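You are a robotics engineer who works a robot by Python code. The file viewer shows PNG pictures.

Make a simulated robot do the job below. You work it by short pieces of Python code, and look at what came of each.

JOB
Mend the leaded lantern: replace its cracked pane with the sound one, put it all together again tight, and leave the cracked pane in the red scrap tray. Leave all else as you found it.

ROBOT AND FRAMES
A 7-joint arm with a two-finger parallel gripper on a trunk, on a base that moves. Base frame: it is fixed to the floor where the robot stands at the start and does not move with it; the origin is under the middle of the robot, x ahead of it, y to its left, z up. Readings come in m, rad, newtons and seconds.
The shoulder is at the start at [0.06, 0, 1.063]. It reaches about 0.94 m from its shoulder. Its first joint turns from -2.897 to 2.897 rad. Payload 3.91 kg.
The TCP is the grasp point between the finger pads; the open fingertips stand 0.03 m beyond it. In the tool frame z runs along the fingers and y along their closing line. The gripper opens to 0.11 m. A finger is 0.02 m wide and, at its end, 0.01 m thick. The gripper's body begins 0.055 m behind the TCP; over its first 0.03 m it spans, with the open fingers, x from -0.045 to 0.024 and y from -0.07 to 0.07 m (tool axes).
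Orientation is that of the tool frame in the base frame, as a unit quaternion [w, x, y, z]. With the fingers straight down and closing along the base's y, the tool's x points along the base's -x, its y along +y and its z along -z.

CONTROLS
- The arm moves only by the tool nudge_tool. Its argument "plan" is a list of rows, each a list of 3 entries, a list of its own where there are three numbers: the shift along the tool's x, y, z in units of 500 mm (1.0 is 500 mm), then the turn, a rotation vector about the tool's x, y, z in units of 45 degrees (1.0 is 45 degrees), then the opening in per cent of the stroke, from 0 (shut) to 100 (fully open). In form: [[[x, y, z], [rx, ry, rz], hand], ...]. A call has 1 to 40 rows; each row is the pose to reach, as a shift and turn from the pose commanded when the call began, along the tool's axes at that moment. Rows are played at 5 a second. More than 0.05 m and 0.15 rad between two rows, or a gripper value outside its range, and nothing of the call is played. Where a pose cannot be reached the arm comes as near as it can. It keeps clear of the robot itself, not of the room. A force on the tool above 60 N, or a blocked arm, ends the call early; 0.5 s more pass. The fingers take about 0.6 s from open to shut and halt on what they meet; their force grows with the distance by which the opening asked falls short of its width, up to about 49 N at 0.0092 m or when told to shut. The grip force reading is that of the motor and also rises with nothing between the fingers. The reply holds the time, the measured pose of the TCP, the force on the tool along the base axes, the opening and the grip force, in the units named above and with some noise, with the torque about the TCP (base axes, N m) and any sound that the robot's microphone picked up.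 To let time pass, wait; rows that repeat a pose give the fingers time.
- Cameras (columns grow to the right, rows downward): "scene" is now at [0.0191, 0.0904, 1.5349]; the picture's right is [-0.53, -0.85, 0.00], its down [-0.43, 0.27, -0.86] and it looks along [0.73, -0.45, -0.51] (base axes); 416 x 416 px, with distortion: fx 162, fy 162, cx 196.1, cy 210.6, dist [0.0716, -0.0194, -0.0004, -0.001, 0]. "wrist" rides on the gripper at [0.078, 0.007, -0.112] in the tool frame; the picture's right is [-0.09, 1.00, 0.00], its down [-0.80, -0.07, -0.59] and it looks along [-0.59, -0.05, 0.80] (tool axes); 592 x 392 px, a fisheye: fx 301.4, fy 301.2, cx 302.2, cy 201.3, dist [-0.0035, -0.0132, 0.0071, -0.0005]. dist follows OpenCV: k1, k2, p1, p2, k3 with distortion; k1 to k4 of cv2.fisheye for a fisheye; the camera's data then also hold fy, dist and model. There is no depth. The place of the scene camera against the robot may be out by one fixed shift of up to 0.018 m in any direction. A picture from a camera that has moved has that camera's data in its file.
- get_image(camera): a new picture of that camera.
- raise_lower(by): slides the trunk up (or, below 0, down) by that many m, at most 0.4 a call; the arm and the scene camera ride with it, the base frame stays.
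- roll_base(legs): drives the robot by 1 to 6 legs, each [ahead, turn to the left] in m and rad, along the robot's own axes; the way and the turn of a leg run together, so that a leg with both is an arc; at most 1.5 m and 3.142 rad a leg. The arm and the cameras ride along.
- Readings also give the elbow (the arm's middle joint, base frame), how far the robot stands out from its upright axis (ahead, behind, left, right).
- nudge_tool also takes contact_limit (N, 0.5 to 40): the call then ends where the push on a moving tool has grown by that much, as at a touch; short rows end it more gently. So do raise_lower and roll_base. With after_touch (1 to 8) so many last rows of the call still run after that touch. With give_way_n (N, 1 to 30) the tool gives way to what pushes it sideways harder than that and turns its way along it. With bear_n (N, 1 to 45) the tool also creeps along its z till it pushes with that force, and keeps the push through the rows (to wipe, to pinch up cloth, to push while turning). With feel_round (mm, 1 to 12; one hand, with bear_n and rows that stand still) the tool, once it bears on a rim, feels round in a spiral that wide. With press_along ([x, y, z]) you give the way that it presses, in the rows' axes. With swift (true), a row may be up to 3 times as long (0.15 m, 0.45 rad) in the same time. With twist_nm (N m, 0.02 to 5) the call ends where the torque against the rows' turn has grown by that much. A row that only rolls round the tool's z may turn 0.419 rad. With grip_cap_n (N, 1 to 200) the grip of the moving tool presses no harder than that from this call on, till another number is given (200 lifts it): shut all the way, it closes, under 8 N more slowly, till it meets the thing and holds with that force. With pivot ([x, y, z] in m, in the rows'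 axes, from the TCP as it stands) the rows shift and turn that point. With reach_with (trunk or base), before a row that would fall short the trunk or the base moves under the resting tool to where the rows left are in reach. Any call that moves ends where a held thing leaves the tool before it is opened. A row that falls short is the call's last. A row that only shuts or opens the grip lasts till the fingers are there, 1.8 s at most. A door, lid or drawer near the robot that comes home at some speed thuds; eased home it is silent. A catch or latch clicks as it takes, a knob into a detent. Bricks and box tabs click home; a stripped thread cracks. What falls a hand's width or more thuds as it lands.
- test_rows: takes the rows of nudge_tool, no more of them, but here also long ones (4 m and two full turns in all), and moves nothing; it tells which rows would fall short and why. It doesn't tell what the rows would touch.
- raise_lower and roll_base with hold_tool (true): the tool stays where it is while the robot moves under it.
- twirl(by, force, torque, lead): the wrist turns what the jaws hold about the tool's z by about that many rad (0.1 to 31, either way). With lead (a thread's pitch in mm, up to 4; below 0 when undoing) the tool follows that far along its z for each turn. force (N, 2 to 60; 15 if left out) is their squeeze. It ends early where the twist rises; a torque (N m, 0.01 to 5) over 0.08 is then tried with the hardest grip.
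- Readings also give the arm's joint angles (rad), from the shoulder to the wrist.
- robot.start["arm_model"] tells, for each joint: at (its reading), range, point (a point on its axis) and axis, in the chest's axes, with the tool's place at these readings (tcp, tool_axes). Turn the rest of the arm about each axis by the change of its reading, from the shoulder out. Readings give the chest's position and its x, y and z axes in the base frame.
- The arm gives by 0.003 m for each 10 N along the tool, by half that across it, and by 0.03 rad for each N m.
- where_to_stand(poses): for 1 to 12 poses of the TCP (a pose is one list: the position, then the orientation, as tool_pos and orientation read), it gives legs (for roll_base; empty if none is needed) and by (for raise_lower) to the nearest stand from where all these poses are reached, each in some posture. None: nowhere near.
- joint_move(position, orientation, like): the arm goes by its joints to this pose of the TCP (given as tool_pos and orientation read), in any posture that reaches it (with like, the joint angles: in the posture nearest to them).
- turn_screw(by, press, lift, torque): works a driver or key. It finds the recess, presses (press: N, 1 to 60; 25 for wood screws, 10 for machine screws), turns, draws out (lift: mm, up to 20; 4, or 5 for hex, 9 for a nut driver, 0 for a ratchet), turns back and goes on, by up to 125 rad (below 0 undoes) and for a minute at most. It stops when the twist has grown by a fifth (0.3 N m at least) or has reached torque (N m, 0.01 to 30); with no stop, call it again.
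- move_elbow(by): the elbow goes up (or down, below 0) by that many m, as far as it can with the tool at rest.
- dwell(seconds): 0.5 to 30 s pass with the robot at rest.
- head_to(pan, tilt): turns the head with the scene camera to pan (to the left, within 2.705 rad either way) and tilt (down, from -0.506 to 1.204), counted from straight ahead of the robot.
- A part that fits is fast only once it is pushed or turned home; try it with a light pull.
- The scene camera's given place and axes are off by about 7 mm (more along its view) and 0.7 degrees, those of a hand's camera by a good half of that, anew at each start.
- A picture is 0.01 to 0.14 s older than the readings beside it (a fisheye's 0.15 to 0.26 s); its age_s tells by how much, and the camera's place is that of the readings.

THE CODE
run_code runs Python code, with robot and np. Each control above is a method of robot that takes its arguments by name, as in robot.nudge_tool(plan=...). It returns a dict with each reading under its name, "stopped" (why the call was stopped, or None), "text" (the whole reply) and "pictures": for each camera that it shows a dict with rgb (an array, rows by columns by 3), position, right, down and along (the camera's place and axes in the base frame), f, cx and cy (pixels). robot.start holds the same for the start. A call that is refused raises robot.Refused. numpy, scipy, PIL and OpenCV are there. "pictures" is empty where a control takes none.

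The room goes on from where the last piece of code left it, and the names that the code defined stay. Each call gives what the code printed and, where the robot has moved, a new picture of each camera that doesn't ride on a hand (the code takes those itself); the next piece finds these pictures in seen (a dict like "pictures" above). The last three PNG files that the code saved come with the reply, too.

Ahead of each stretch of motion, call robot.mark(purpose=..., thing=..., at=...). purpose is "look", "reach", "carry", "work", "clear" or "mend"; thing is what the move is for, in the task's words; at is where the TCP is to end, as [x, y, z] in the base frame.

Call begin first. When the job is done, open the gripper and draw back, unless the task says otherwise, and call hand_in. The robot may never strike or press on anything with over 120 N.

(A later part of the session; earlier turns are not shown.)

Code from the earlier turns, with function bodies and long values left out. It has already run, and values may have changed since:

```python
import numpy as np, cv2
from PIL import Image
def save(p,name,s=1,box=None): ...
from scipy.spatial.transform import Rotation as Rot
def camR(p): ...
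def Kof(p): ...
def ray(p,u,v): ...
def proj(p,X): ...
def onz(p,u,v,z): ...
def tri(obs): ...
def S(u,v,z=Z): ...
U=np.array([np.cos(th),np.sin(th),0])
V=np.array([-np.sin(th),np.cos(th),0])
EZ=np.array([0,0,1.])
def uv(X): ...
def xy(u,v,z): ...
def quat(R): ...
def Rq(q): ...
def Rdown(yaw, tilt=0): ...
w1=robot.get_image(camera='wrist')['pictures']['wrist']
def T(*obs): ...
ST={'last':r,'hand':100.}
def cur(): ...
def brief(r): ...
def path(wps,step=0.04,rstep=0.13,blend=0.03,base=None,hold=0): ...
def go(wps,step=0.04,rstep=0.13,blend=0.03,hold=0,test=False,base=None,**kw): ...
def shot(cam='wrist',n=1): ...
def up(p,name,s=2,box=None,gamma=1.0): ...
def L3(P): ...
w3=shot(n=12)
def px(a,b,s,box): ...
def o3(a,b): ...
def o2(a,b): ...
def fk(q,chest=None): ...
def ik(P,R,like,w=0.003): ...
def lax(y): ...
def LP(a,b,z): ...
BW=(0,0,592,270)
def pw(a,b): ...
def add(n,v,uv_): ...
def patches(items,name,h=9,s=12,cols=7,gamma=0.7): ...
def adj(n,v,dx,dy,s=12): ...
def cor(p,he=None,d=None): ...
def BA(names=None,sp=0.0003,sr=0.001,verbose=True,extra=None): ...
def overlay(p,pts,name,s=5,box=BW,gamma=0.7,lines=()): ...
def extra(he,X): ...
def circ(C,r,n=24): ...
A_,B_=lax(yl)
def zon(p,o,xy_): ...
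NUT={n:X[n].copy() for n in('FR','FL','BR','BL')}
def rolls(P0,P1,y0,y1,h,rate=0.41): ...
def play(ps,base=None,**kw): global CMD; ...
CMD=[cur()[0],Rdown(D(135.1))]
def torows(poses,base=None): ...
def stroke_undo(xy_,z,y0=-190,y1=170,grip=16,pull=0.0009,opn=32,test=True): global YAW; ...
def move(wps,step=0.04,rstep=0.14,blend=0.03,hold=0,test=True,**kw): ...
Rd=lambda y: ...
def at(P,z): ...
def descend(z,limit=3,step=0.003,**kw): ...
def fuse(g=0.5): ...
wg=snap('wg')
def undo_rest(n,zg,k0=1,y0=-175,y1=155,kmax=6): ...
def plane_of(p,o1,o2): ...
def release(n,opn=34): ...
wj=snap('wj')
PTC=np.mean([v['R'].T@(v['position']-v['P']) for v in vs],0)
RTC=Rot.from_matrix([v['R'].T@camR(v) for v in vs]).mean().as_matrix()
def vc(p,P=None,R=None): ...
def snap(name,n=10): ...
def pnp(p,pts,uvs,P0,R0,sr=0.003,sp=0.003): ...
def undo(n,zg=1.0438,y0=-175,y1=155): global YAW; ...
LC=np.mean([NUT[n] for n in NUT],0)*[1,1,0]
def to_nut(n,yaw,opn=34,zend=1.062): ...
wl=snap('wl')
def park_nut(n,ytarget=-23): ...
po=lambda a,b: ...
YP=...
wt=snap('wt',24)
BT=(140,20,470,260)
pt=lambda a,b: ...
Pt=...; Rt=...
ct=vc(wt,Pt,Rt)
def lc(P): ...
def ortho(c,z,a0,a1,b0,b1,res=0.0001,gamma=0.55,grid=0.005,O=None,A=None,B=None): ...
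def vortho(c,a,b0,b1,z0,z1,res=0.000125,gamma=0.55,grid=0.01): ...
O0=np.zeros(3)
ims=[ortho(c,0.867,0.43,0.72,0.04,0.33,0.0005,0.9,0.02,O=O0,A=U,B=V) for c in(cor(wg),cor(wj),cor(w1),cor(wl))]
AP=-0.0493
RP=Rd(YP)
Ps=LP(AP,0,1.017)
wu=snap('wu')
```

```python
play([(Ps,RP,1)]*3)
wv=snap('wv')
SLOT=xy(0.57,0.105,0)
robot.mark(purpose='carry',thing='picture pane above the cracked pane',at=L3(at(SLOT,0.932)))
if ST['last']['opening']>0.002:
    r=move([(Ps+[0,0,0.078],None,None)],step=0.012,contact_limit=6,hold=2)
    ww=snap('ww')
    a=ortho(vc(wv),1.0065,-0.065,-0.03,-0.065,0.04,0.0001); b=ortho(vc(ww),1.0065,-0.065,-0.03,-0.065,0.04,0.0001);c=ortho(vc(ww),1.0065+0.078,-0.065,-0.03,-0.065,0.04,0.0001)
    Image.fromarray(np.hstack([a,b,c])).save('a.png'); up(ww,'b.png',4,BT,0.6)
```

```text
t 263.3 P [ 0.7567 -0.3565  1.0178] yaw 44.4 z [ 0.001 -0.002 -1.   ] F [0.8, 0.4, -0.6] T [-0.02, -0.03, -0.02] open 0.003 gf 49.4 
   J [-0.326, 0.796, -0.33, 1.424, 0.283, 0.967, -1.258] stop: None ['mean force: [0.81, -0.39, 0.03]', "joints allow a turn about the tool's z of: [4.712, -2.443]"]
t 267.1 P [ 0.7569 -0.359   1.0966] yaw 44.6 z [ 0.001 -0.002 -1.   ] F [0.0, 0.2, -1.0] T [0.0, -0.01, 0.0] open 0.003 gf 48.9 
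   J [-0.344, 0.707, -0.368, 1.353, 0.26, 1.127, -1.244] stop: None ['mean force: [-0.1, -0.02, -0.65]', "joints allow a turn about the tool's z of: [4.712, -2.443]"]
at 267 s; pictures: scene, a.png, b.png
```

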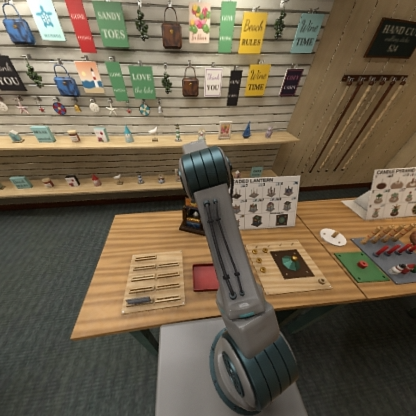

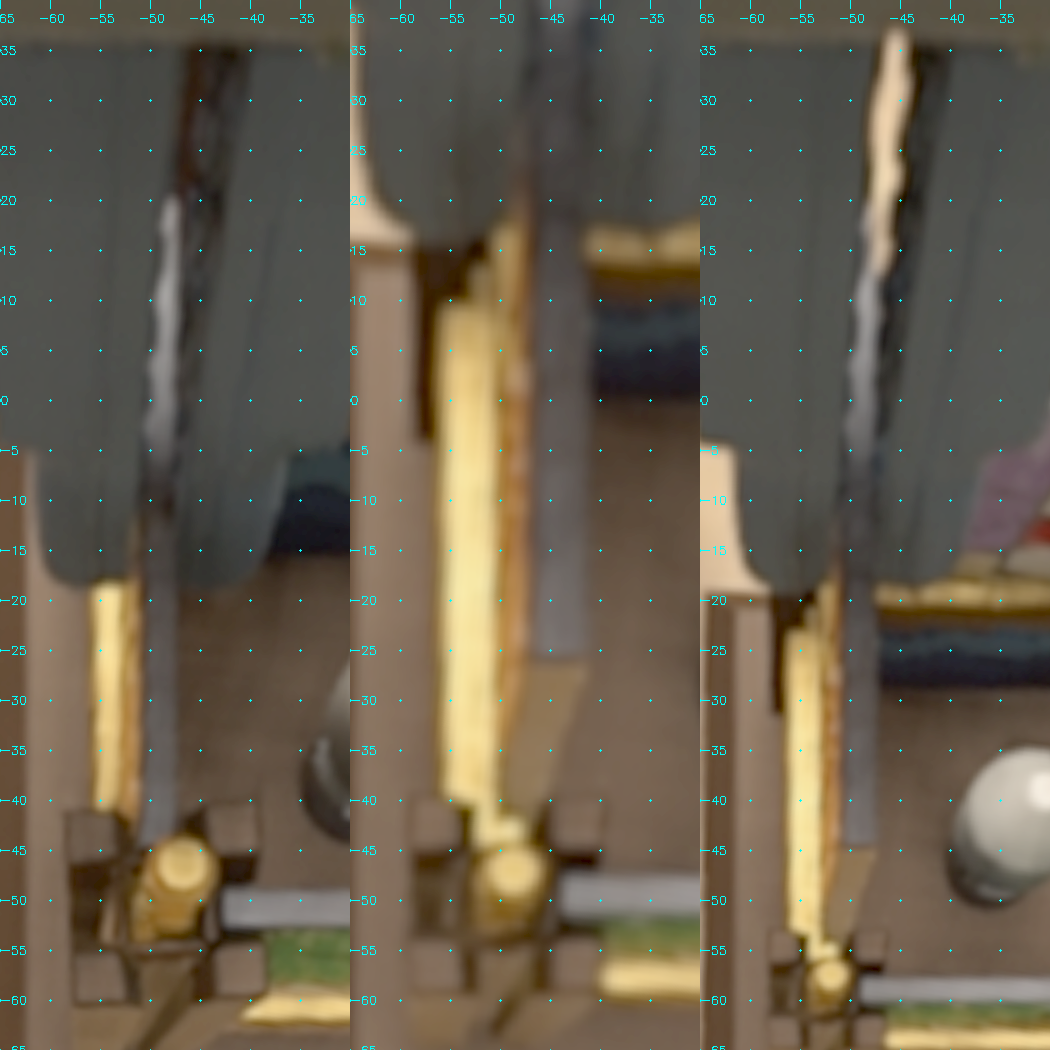

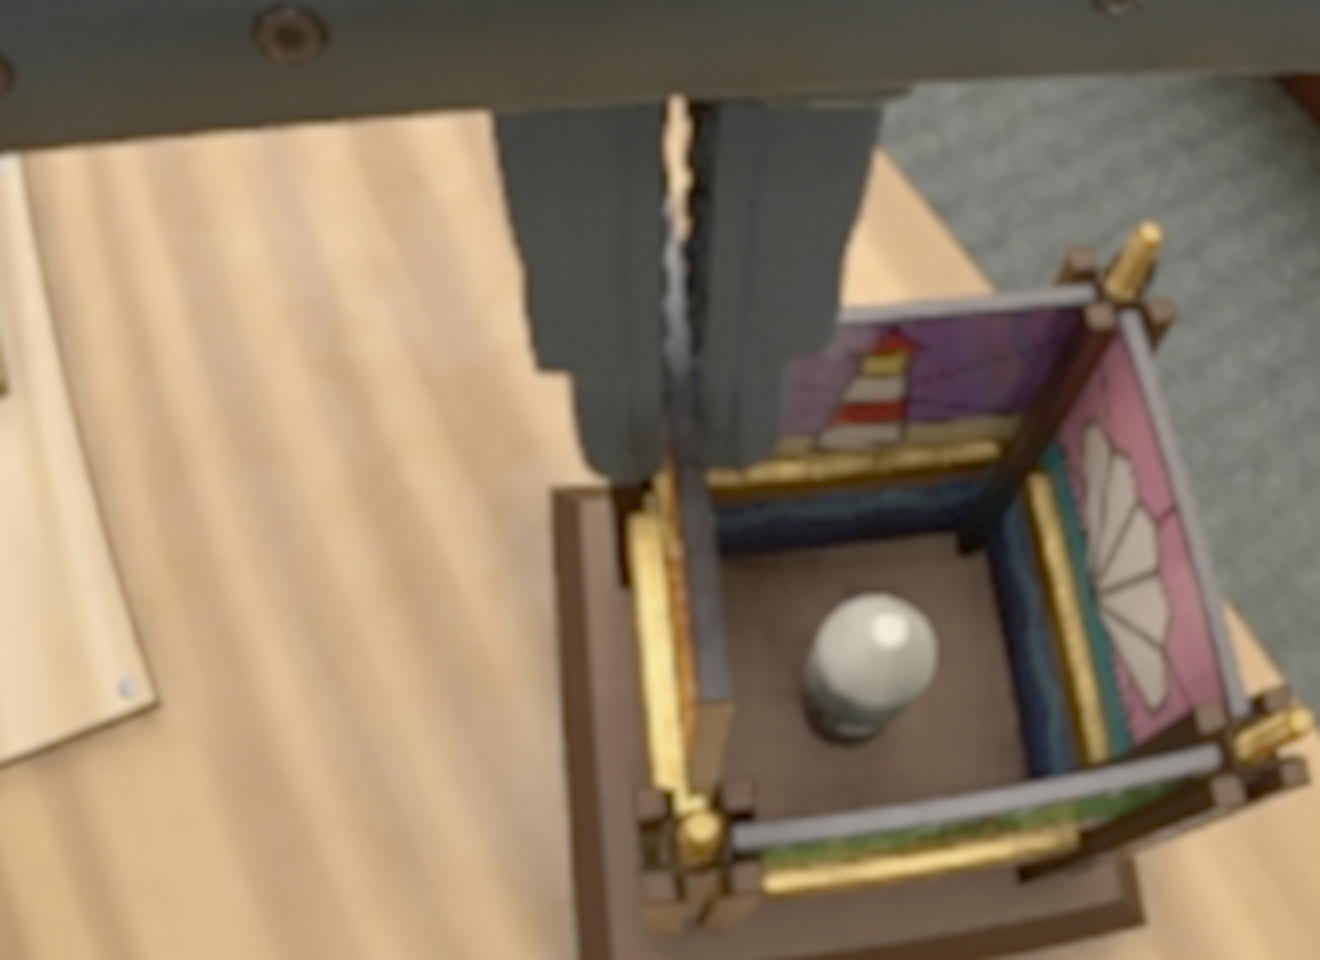

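```python
YR=-22.6+90; RR=Rd(YR)
r=move([(Ps+[0,0,0.10],None,None),(LP(-0.14,0.03,1.115),Rd(YP+6),None),(at(SLOT,1.02),RR,None),(at(SLOT,0.972),RR,None)],blend=0.02,hold=1); fuse(0.3)
wx=snap('wx',16); up(wx,'a.png',2.6,BW,0.9)
Image.fromarray(ortho(vc(wx),0.868,0.50,0.69,0.04,0.20,0.00015,1.3,0.005,O=O0,A=U,B=V)).save('b.png')
```

```text
t 270.0 P [ 0.5624 -0.119   0.9723] yaw 67.2 z [-0.005  0.004 -1.   ] F [-0.4, 0.4, -0.5] T [-0.03, 0.02, 0.02] open 0.003 gf 49.1 
   J [-0.757, 0.459, -0.202, 2.241, 0.206, 0.463, -1.192] stop: None ["joints allow a turn about the tool's z of: [5.061, -3.142]"]
   err mm [-4.2  3.1  0.3] mrad [ 3.9  5.  -4.2]
at 270 s; pictures: scene, a.png, b.png
```

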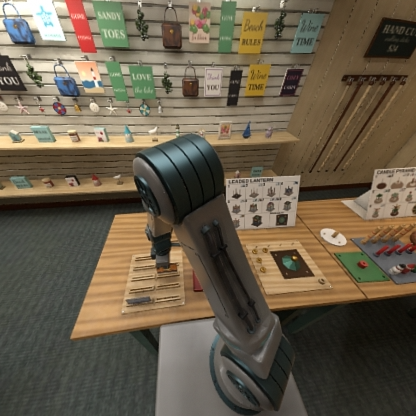

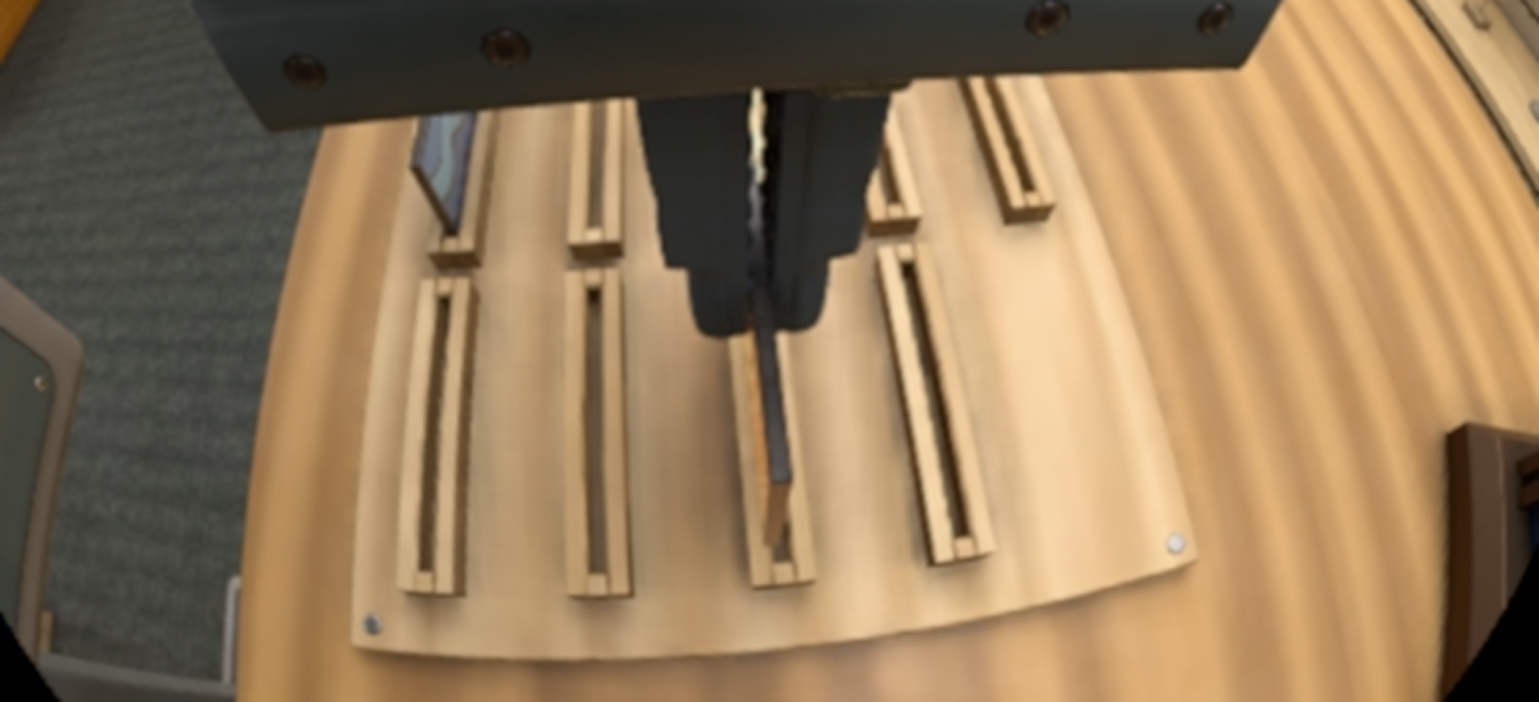

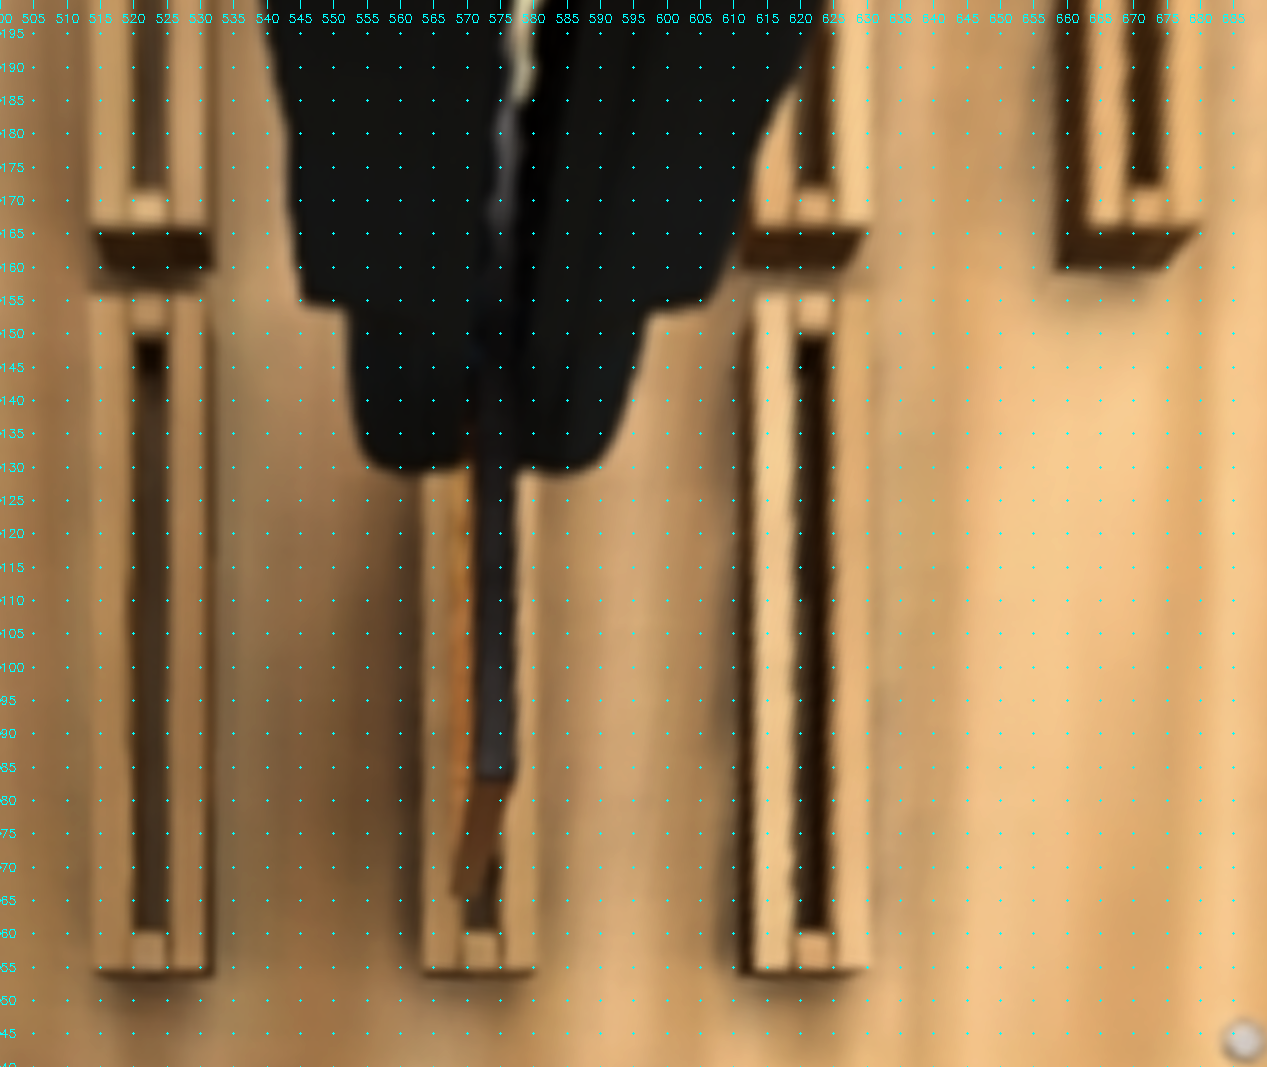

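```python
c=vc(wx); 
def reproj(c,u,v,z0,z1,O=O0,A=U,B=V):
    P=at(O,z0)+u/1000*A+v/1000*B; o=c['position']; Q=o+(P-o)*(z1-o[2])/(z0-o[2]); return np.array([(Q-O)@A,(Q-O)@B,Q[2]])*1000
print('TCP',uv(CMD[0])*1000,'cam',uv(c['position'])*1000,'tilt',CMD[1][:,2],'yaw',np.degrees(np.arctan2(CMD[1][1,1],CMD[1][0,1]))-90)
zt=CMD[0][2]
print('pane bottom corner',reproj(c,570,65.5,0.868,zt-0.076),'top corner',reproj(c,574.3,83,0.868,zt-0.0115))
for z in(0.868,0.867,0.866): print(z,[reproj(c,u,v,0.868,z)[:2].round(1) for u,v in((522.4,60.3),(572,60.3),(621.8,60.3),(522.4,150),(622,150))])
print('cam-derived',uv(wx['position']-camR(wx)@RTC.T@PTC))
Image.fromarray(np.hstack([ortho(c,0.867,0.555,0.59,0.045,0.10,0.00007,1.0,0.005,O=O0,A=U,B=V),ortho(c,zt-0.076,0.555,0.59,0.045,0.10,0.00007,0.7,0.005,O=O0,A=U,B=V)])).save('b.png')
```

```text
TCP [568.4834 105.3797 972.09  ] cam [ 561.0417   31.7521 1082.3897] tilt [-0.0015  0.0012 -1.    ] yaw 67.32731460219463
pane bottom corner [568.8263  61.0783 896.09  ] top corner [568.574   60.8672 960.59  ]
0.868 [array([522.4,  60.3]), array([572. ,  60.3]), array([621.8,  60.3]), array([522.4, 150. ]), array([622., 150.])]
0.867 [array([522.2,  60.4]), array([572.1,  60.4]), array([622.1,  60.4]), array([522.2, 150.6]), array([622.3, 150.6])]
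0.866 [array([522. ,  60.6]), array([572.1,  60.6]), array([622.4,  60.6]), array([522. , 151.1]), array([622.6, 151.1])]
cam-derived [0.5665 0.1066 0.9734]
at 270 s; pictures: b.png
```

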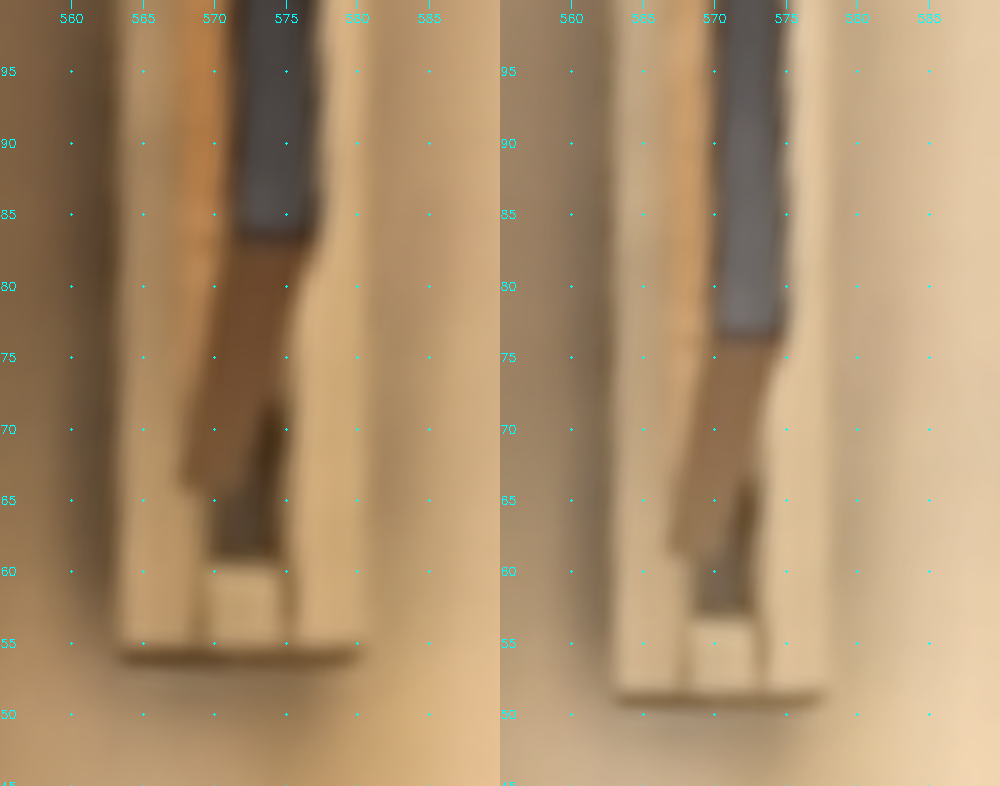

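```python
SLOT=xy(0.572,0.1057,0)
move([(at(SLOT,0.952),RR,None)],step=0.012,hold=1)
wy=snap('wy'); c=vc(wy); zt=CMD[0][2]
Image.fromarray(np.hstack([ortho(c,0.867,0.555,0.59,0.045,0.10,0.00007,1.0,0.005,O=O0,A=U,B=V),ortho(c,zt-0.076,0.555,0.59,0.045,0.10,0.00007,0.7,0.005,O=O0,A=U,B=V)])).save('b.png')
```

```text
t 271.1 P [ 0.5692 -0.121   0.9528] yaw 67.2 z [ 0.003 -0.005 -1.   ] F [-0.2, 0.5, -0.2] T [-0.01, -0.03, 0.0] open 0.003 gf 49.1 
   J [-0.733, 0.515, -0.182, 2.232, 0.216, 0.408, -1.208] stop: None ["joints allow a turn about the tool's z of: [5.061, -2.967]"]
at 271 s; pictures: scene, b.png
```

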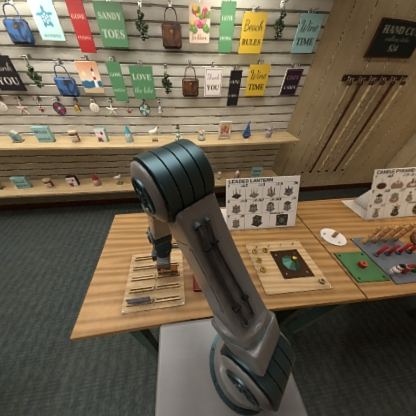

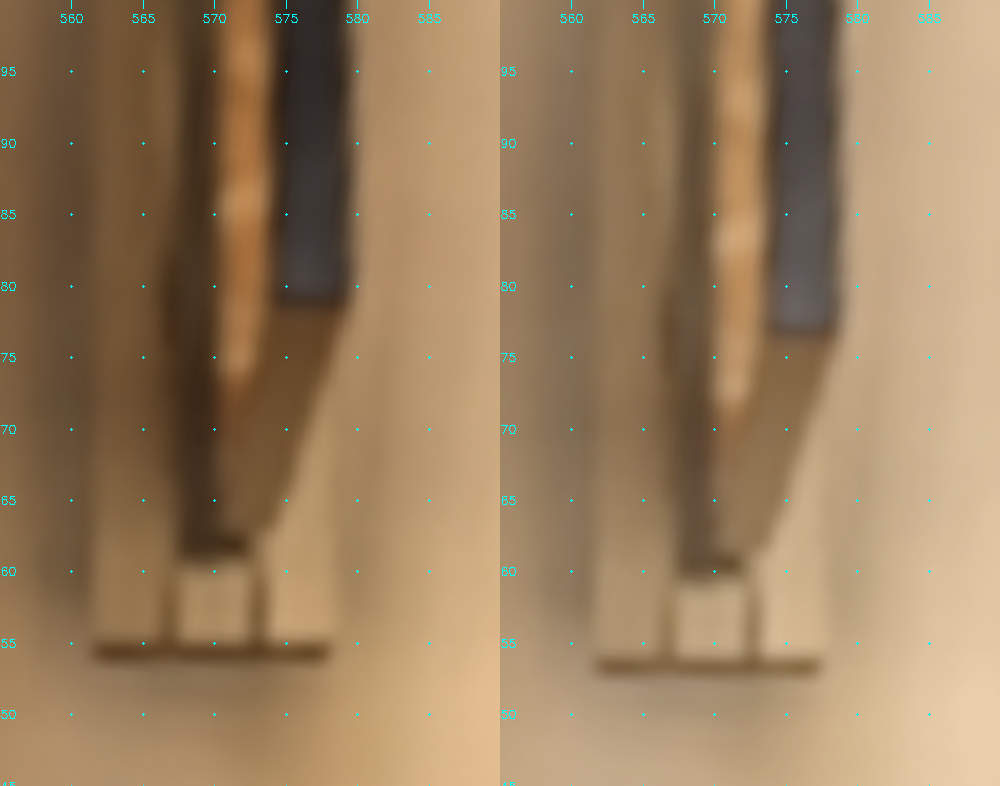

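```python
SLOT=xy(0.5703,0.1057,0)
play([(at(SLOT,0.949),RR,1),(at(SLOT,0.947),RR,1)])
r=descend(0.927,limit=3,step=0.0025)
wz=snap('wz'); c=vc(wz); zt=CMD[0][2]
Image.fromarray(np.hstack([ortho(c,0.867,0.555,0.59,0.045,0.10,0.00007,1.0,0.005,O=O0,A=U,B=V),ortho(c,zt-0.076,0.555,0.59,0.045,0.10,0.00007,0.7,0.005,O=O0,A=U,B=V)])).save('b.png')
```

```text
t 271.9 P [ 0.5663 -0.1204  0.9472] yaw 67.2 z [ 0.001 -0.004 -1.   ] F [0.7, 0.8, -0.4] T [0.03, 0.03, 0.02] open 0.003 gf 49.0 
   J [-0.73, 0.525, -0.175, 2.238, 0.22, 0.393, -1.21] stop: None ["joints allow a turn about the tool's z of: [5.061, -3.142]"]
t 273.7 P [ 0.5672 -0.123   0.9358] yaw 67.3 z [-0.003 -0.002 -1.   ] F [-2.8, 0.4, 0.0] T [0.08, 0.15, -0.01] open 0.003 gf 48.9 
   J [-0.71, 0.557, -0.155, 2.232, 0.229, 0.37, -1.218] stop: stopped in row 7: the force on the tool changed by as much as was asked; the commanded pose now lies on the row's line, as far along as the tool got ["joints allow a turn about the tool's z of: [5.061, -3.142]", "stopped in row 7: the force on the tool changed by as much as was asked; the commanded pose now lies on the row's line, as far along as the tool got"]
at 274 s; pictures: scene, b.png
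```

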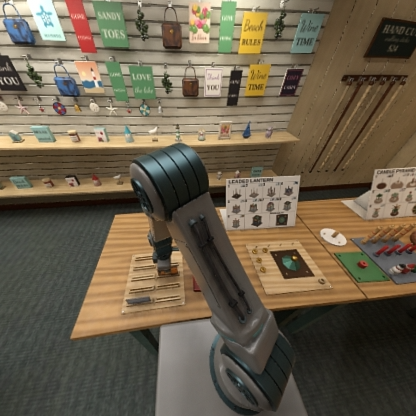

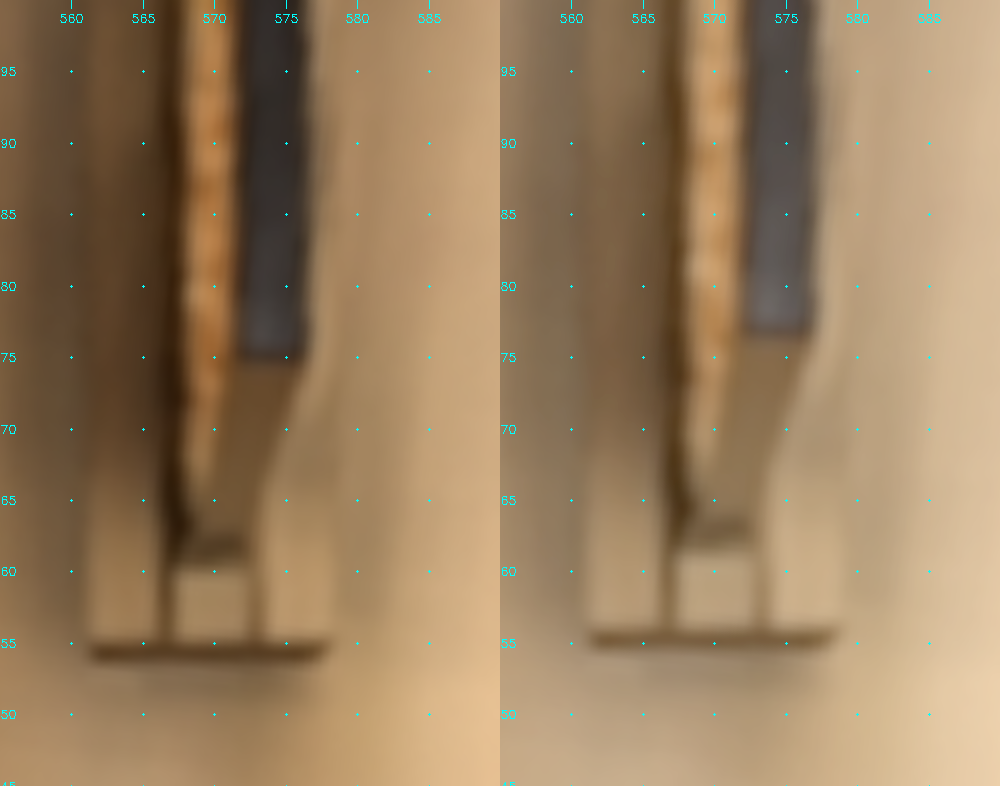

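```python
CMD[0]=at(SLOT,0.9358); SLOT=xy(0.5696,0.1057,0)
play([(at(SLOT,0.935),RR,1)])
r=descend(0.927,limit=4,step=0.002)
```

```text
t 274.0 P [ 0.5671 -0.123   0.9358] yaw 67.3 z [-0.001 -0.003 -1.   ] F [-1.7, 0.0, 1.4] T [0.03, 0.06, 0.0] open 0.003 gf 49.0 
   J [-0.71, 0.555, -0.155, 2.234, 0.227, 0.368, -1.218] stop: None ["joints allow a turn about the tool's z of: [5.061, -3.142]"]
t 275.0 P [ 0.5669 -0.1227  0.9358] yaw 67.3 z [ 0.001 -0.002 -1.   ] F [-1.0, 0.6, 0.5] T [0.02, 0.03, -0.04] open 0.003 gf 49.0 
   J [-0.714, 0.555, -0.157, 2.236, 0.225, 0.363, -1.215] stop: stopped in row 3: the force on the tool changed by as much as was asked; the commanded pose now lies on the row's line, as far along as the tool got ["joints allow a turn about the tool's z of: [5.061, -3.142]", "stopped in row 3: the force on the tool changed by as much as was asked; the commanded pose now lies on the row's line, as far along as the tool got"]
at 275 s; pictures: scene
```

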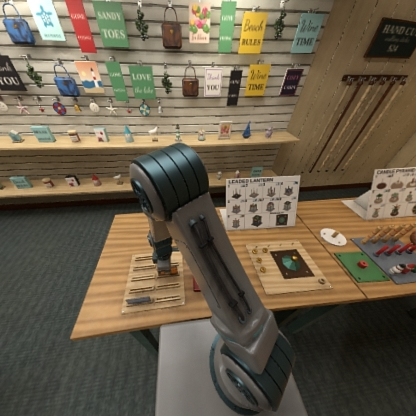

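```python
SUNPK=(at(SLOT,0.9352),RR)
c=vc(wu,np.zeros(3),np.eye(3))
im=ortho(c,0,-0.055,0.055,-0.035,0.04,0.00012,0.6,0.005,O=np.array([0.01,0,0]),A=np.array([0,-1.,0]),B=np.array([0,0,-1.]))
Image.fromarray(im).save('a.png')
print('bulb dome centre',[ (lc(a),b) for a,b in [tri([(vc(wu),)+pt(949,548),(ct,)+pt(872,660)])]])
cu=vc(wu); o,d=ray(cu,*pt(949,548)); Q=zon(cu,pt(949,548),LC); print(lc(Q),'r',np.linalg.norm(Q-o)*np.arccos(ray(cu,*pt(1028,548))[1]@d))
```

```text
bulb dome centre [(array([  5.1344,   4.9913, 908.1353]), [1.2, 1.2])]
[  1.565   -1.2641 923.5287] r 0.014536696473458637
at 275 s; pictures: a.png
```

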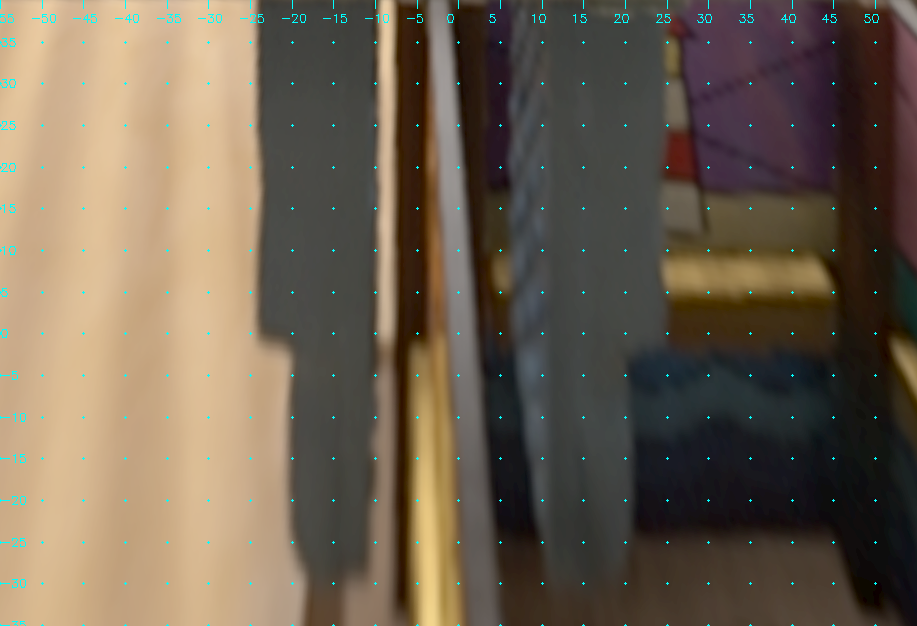

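```python
robot.mark(purpose='clear',thing='picture pane above the cracked pane',at=L3(at(SLOT,0.98)))
CMD[0]=at(SLOT,0.9352)
play([(CMD[0],RR,18)])
def to_front(b,opn,z=1.075,zmid=1.08):
    P0=CMD[0].copy()
    r=move([(at(P0,max(P0[2]+0.045,0.97)),None,opn),(LP(-0.13,0.02,zmid),Rd(YP+5),opn),(LP(AP,b,zmid),RP,opn),(LP(AP,b,z),RP,opn)],blend=0.02,hold=2); fuse(0.3)
robot.mark(purpose='reach',thing='brass bar above the cracked pane',at=L3(LP(AP,-0.006,0.96)))
to_front(-0.006,22,z=1.065)
w10=snap('w10',16); overlay(vc(w10),[NUT[n] for n in NUT],'a.png',4,BT,0.6)
```

```text
t 275.6 P [ 0.567  -0.1226  0.9357] yaw 67.3 z [ 0.001 -0.002 -1.   ] F [-0.4, -0.8, 0.4] T [0.02, 0.02, 0.03] open 0.0199 gf 0.1 
   J [-0.714, 0.555, -0.157, 2.236, 0.225, 0.363, -1.215] stop: None ['mean force: [-0.16, -0.11, 0.2]', "joints allow a turn about the tool's z of: [5.061, -3.142]"]
t 278.5 P [ 0.7532 -0.3618  1.0671] yaw 44.4 z [ 0.003 -0.003 -1.   ] F [-0.9, -0.8, 1.1] T [-0.01, 0.0, 0.0] open 0.0237 gf 0.0 
   J [-0.323, 0.728, -0.339, 1.395, 0.257, 1.058, -1.248] stop: None ['mean force: [0.44, -0.04, -0.58]', "joints allow a turn about the tool's z of: [4.712, -2.443]"]
   err mm [0.2 1.4 2.1] mrad [-2.9 -3.4  0.2]
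at 279 s; pictures: scene, a.png
```

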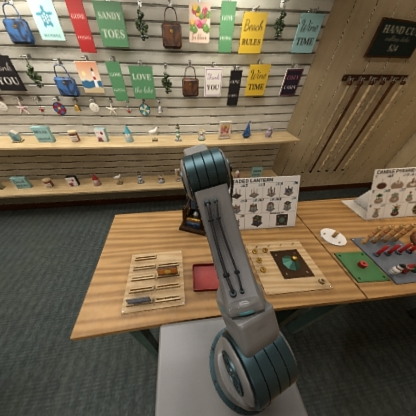

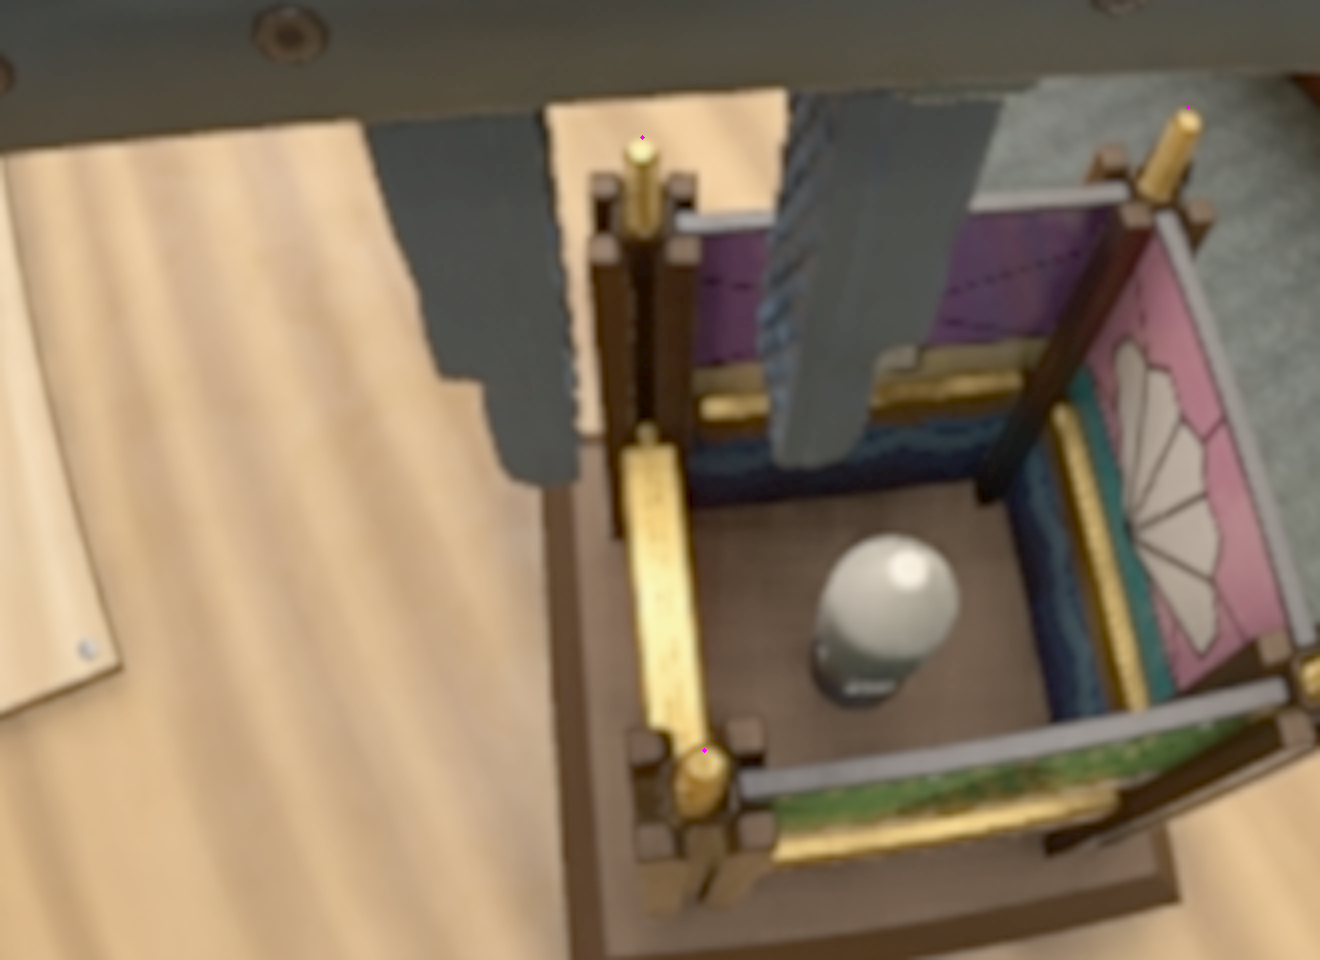

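```python
def fix(p,pts,uvs,g=0.5):
    P,R=pnp(p,pts,uvs,CMD[0],CMD[1],sp=0.002,sr=0.002)
    p['c']=vc(p,P,R); CMD[0]=P.copy(); CMD[1]=Rot.from_rotvec(g*Rot.from_matrix(R@CMD[1].T).as_rotvec()).as_matrix()@CMD[1]
    return p['c']
c=fix(w10,[NUT['FR'],NUT['FL'],NUT['BL']],[pt(707,765),pt(642,152),pt(1188,121)])
print('bar far end',lc(onz(c,*pt(622,447),0.941)),lc(onz(c,*pt(677,445),0.941)),'tenon',lc(onz(c,*pt(647,427),0.941)),'near',lc(onz(c,*pt(646,720),0.941)),lc(onz(c,*pt(706,718),0.941)))
Pb=LP(AP,-0.006,0.9605)
move([(at(Pb,1.03),RP,22),(at(Pb,0.985),RP,22)],step=0.025)
r=descend(Pb[2],limit=4,step=0.005)
w11=snap('w11'); up(w11,'a.png',4,BT,0.6)
```

```text
pnp d mm [1.  1.2 2. ] mrad [-0.  -0.4 -0.6] res [ 0.2 -0.1 -0.3  0.   0.   0.1]
bar far end [-56.0153  37.5701 941.    ] [-44.0594  37.0034 941.    ] tenon [-50.1919  41.9856 941.    ] near [-55.9327 -23.4514 941.    ] [-44.159 -24.131 941.   ]
t 280.0 P [ 0.7523 -0.3632  0.9835] yaw 44.4 z [ 0.003 -0.003 -1.   ] F [0.8, -0.9, 0.4] T [-0.01, -0.01, -0.01] open 0.0237 gf 0.0 
   J [-0.293, 0.834, -0.293, 1.454, 0.278, 0.89, -1.269] stop: None ["joints allow a turn about the tool's z of: [4.712, -2.618]"]
t 281.6 P [ 0.7524 -0.3633  0.9598] yaw 44.4 z [ 0.003 -0.003 -1.   ] F [-0.3, 0.1, 0.4] T [-0.03, 0.01, 0.0] open 0.0237 gf 0.1 
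   J [-0.295, 0.874, -0.298, 1.457, 0.302, 0.852, -1.286] stop: None ["joints allow a turn about the tool's z of: [4.712, -2.618]"]
at 282 s; pictures: scene, a.png
```

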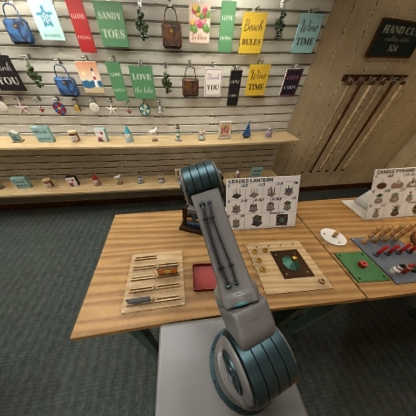

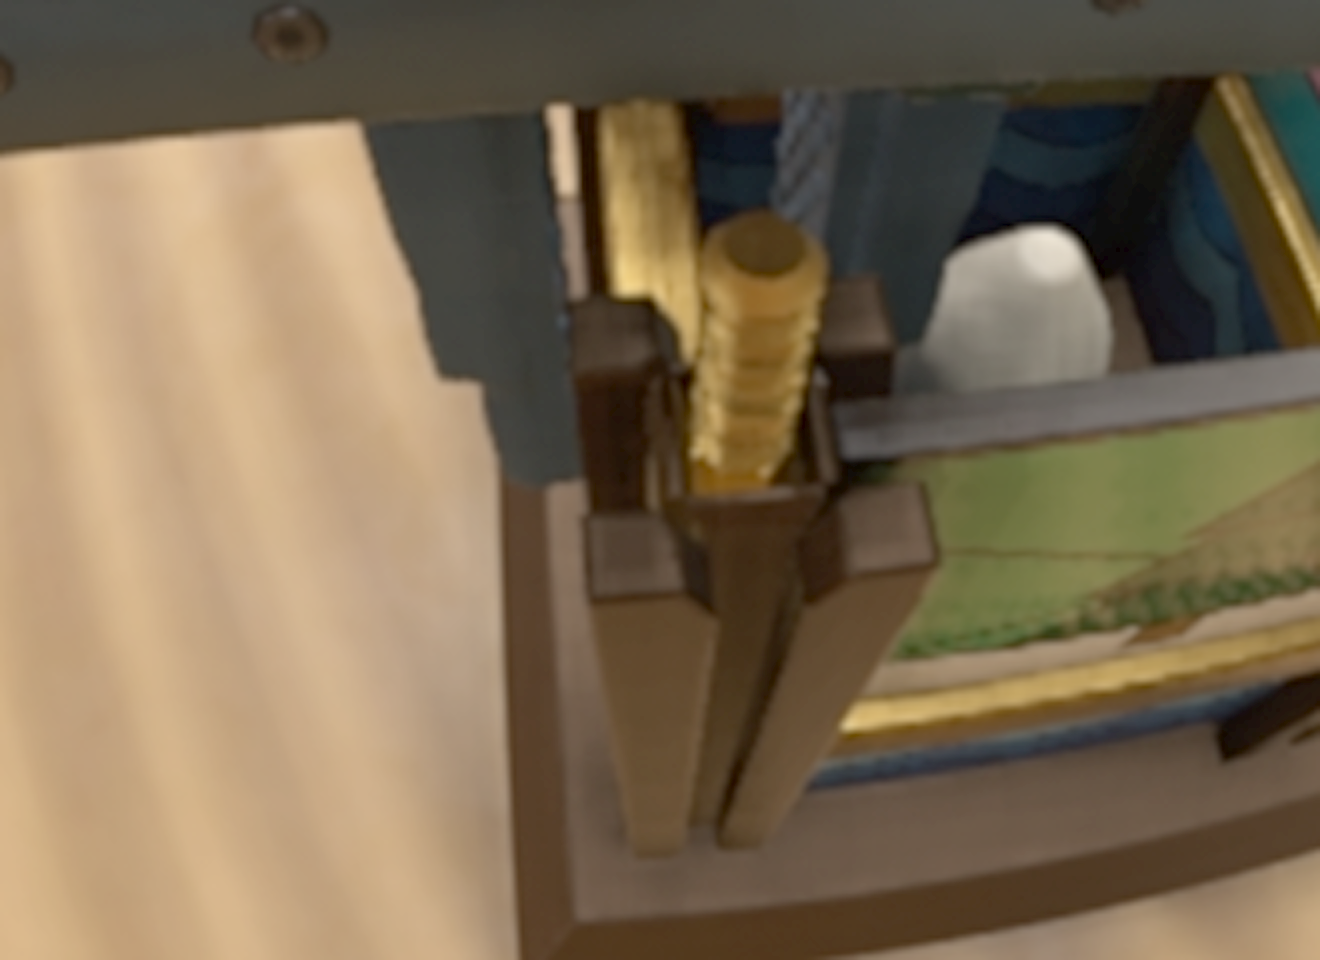

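```python
play([(Pb,RP,0)]*2,grip_cap_n=25)
BARP=xy(0.665,0.099,0)
robot.mark(purpose='carry',thing='brass bar above the cracked pane',at=L3(at(BARP,0.89)))
if ST['last']['opening']>0.008:
    r=move([(at(Pb,1.056),None,None)],step=0.012,contact_limit=6,hold=2)
    w12=snap('w12',16); up(w12,'a.png',4,BT,0.6)
```

```text
t 282.8 P [ 0.7525 -0.3634  0.9597] yaw 44.4 z [ 0.003 -0.003 -1.   ] F [0.0, 0.4, 0.4] T [0.0, -0.02, -0.01] open 0.0111 gf 23.1 
   J [-0.295, 0.874, -0.297, 1.456, 0.302, 0.853, -1.286] stop: None ['mean force: [-0.24, 0.11, 0.17]', "joints allow a turn about the tool's z of: [4.712, -2.618]"]
t 287.3 P [ 0.7527 -0.364   1.0548] yaw 44.4 z [ 0.003 -0.003 -1.   ] F [0.2, -1.0, -0.9] T [0.0, -0.02, -0.05] open 0.0111 gf 23.3 
   J [-0.304, 0.737, -0.316, 1.414, 0.244, 1.028, -1.246] stop: None ['mean force: [-0.14, -0.12, -0.29]', "joints allow a turn about the tool's z of: [4.712, -2.443]"]
at 287 s; pictures: scene, a.png
```

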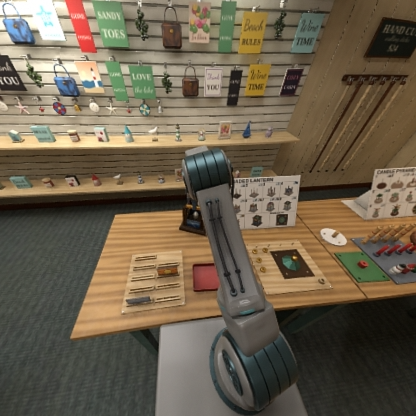

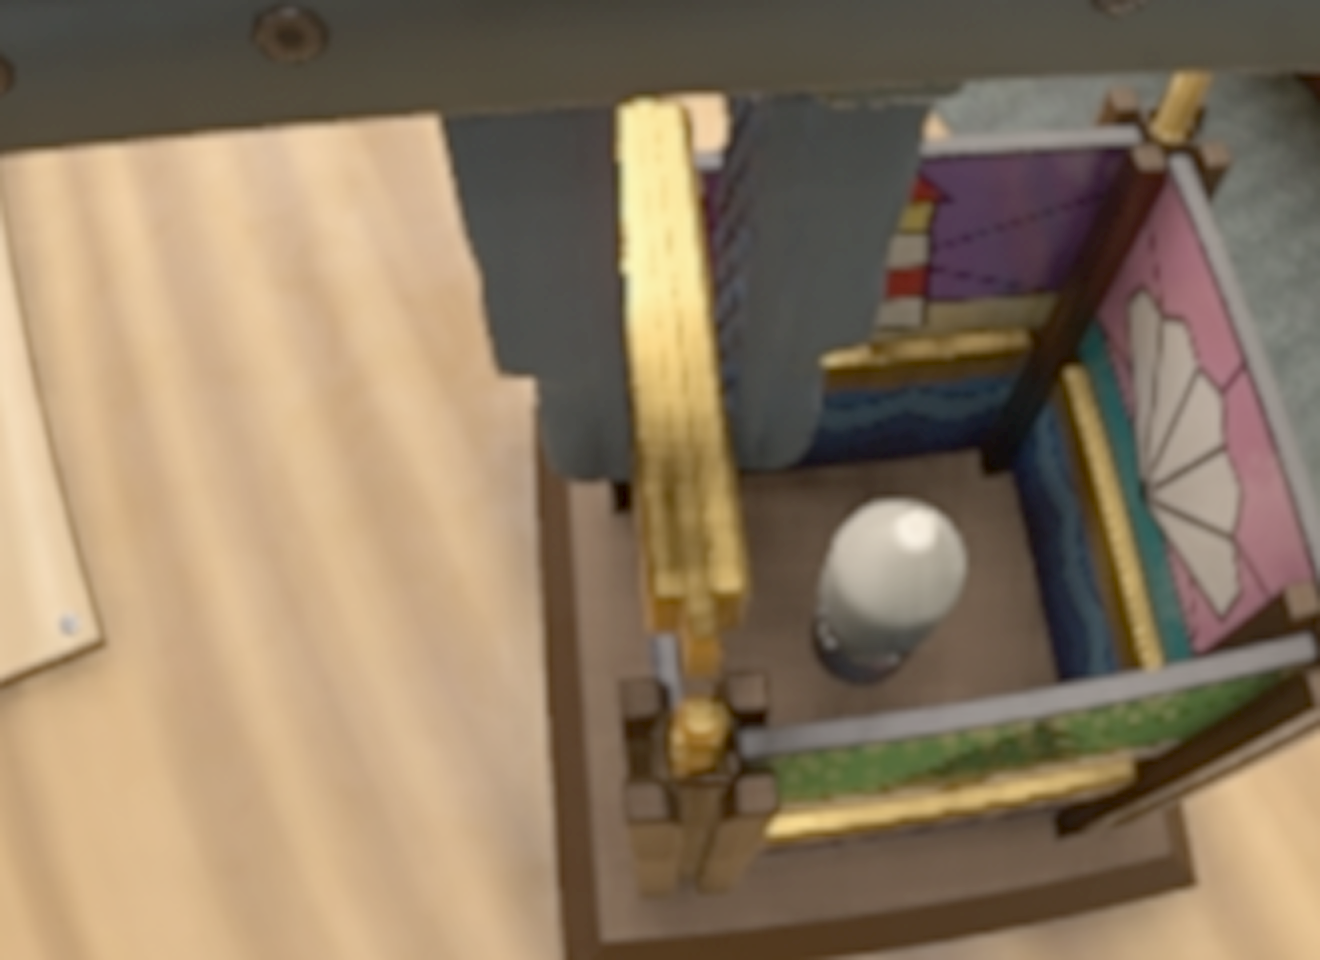

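```python
move([(at(Pb,1.075),None,None),(LP(-0.125,0.02,1.075),Rd(YP+6),None),(at(BARP,0.97),RR,None),(at(BARP,0.902),RR,None)],blend=0.015,hold=1); fuse(0.3)
w13=snap('w13'); up(w13,'a.png',2.6,BW,0.9)
```

```text
t 290.2 P [ 0.6516 -0.166   0.8996] yaw 67.3 z [-0.004 -0.001 -1.   ] F [-0.6, -1.1, -0.2] T [-0.01, -0.02, -0.03] open 0.0111 gf 23.5 
   J [-0.569, 0.75, -0.147, 1.96, 0.23, 0.452, -1.333] stop: None ["joints allow a turn about the tool's z of: [5.061, -2.793]"]
   err mm [-0.4 -1.8 -2.4] mrad [-0.6  4.4 -1.5]
at 290 s; pictures: scene, a.png
```

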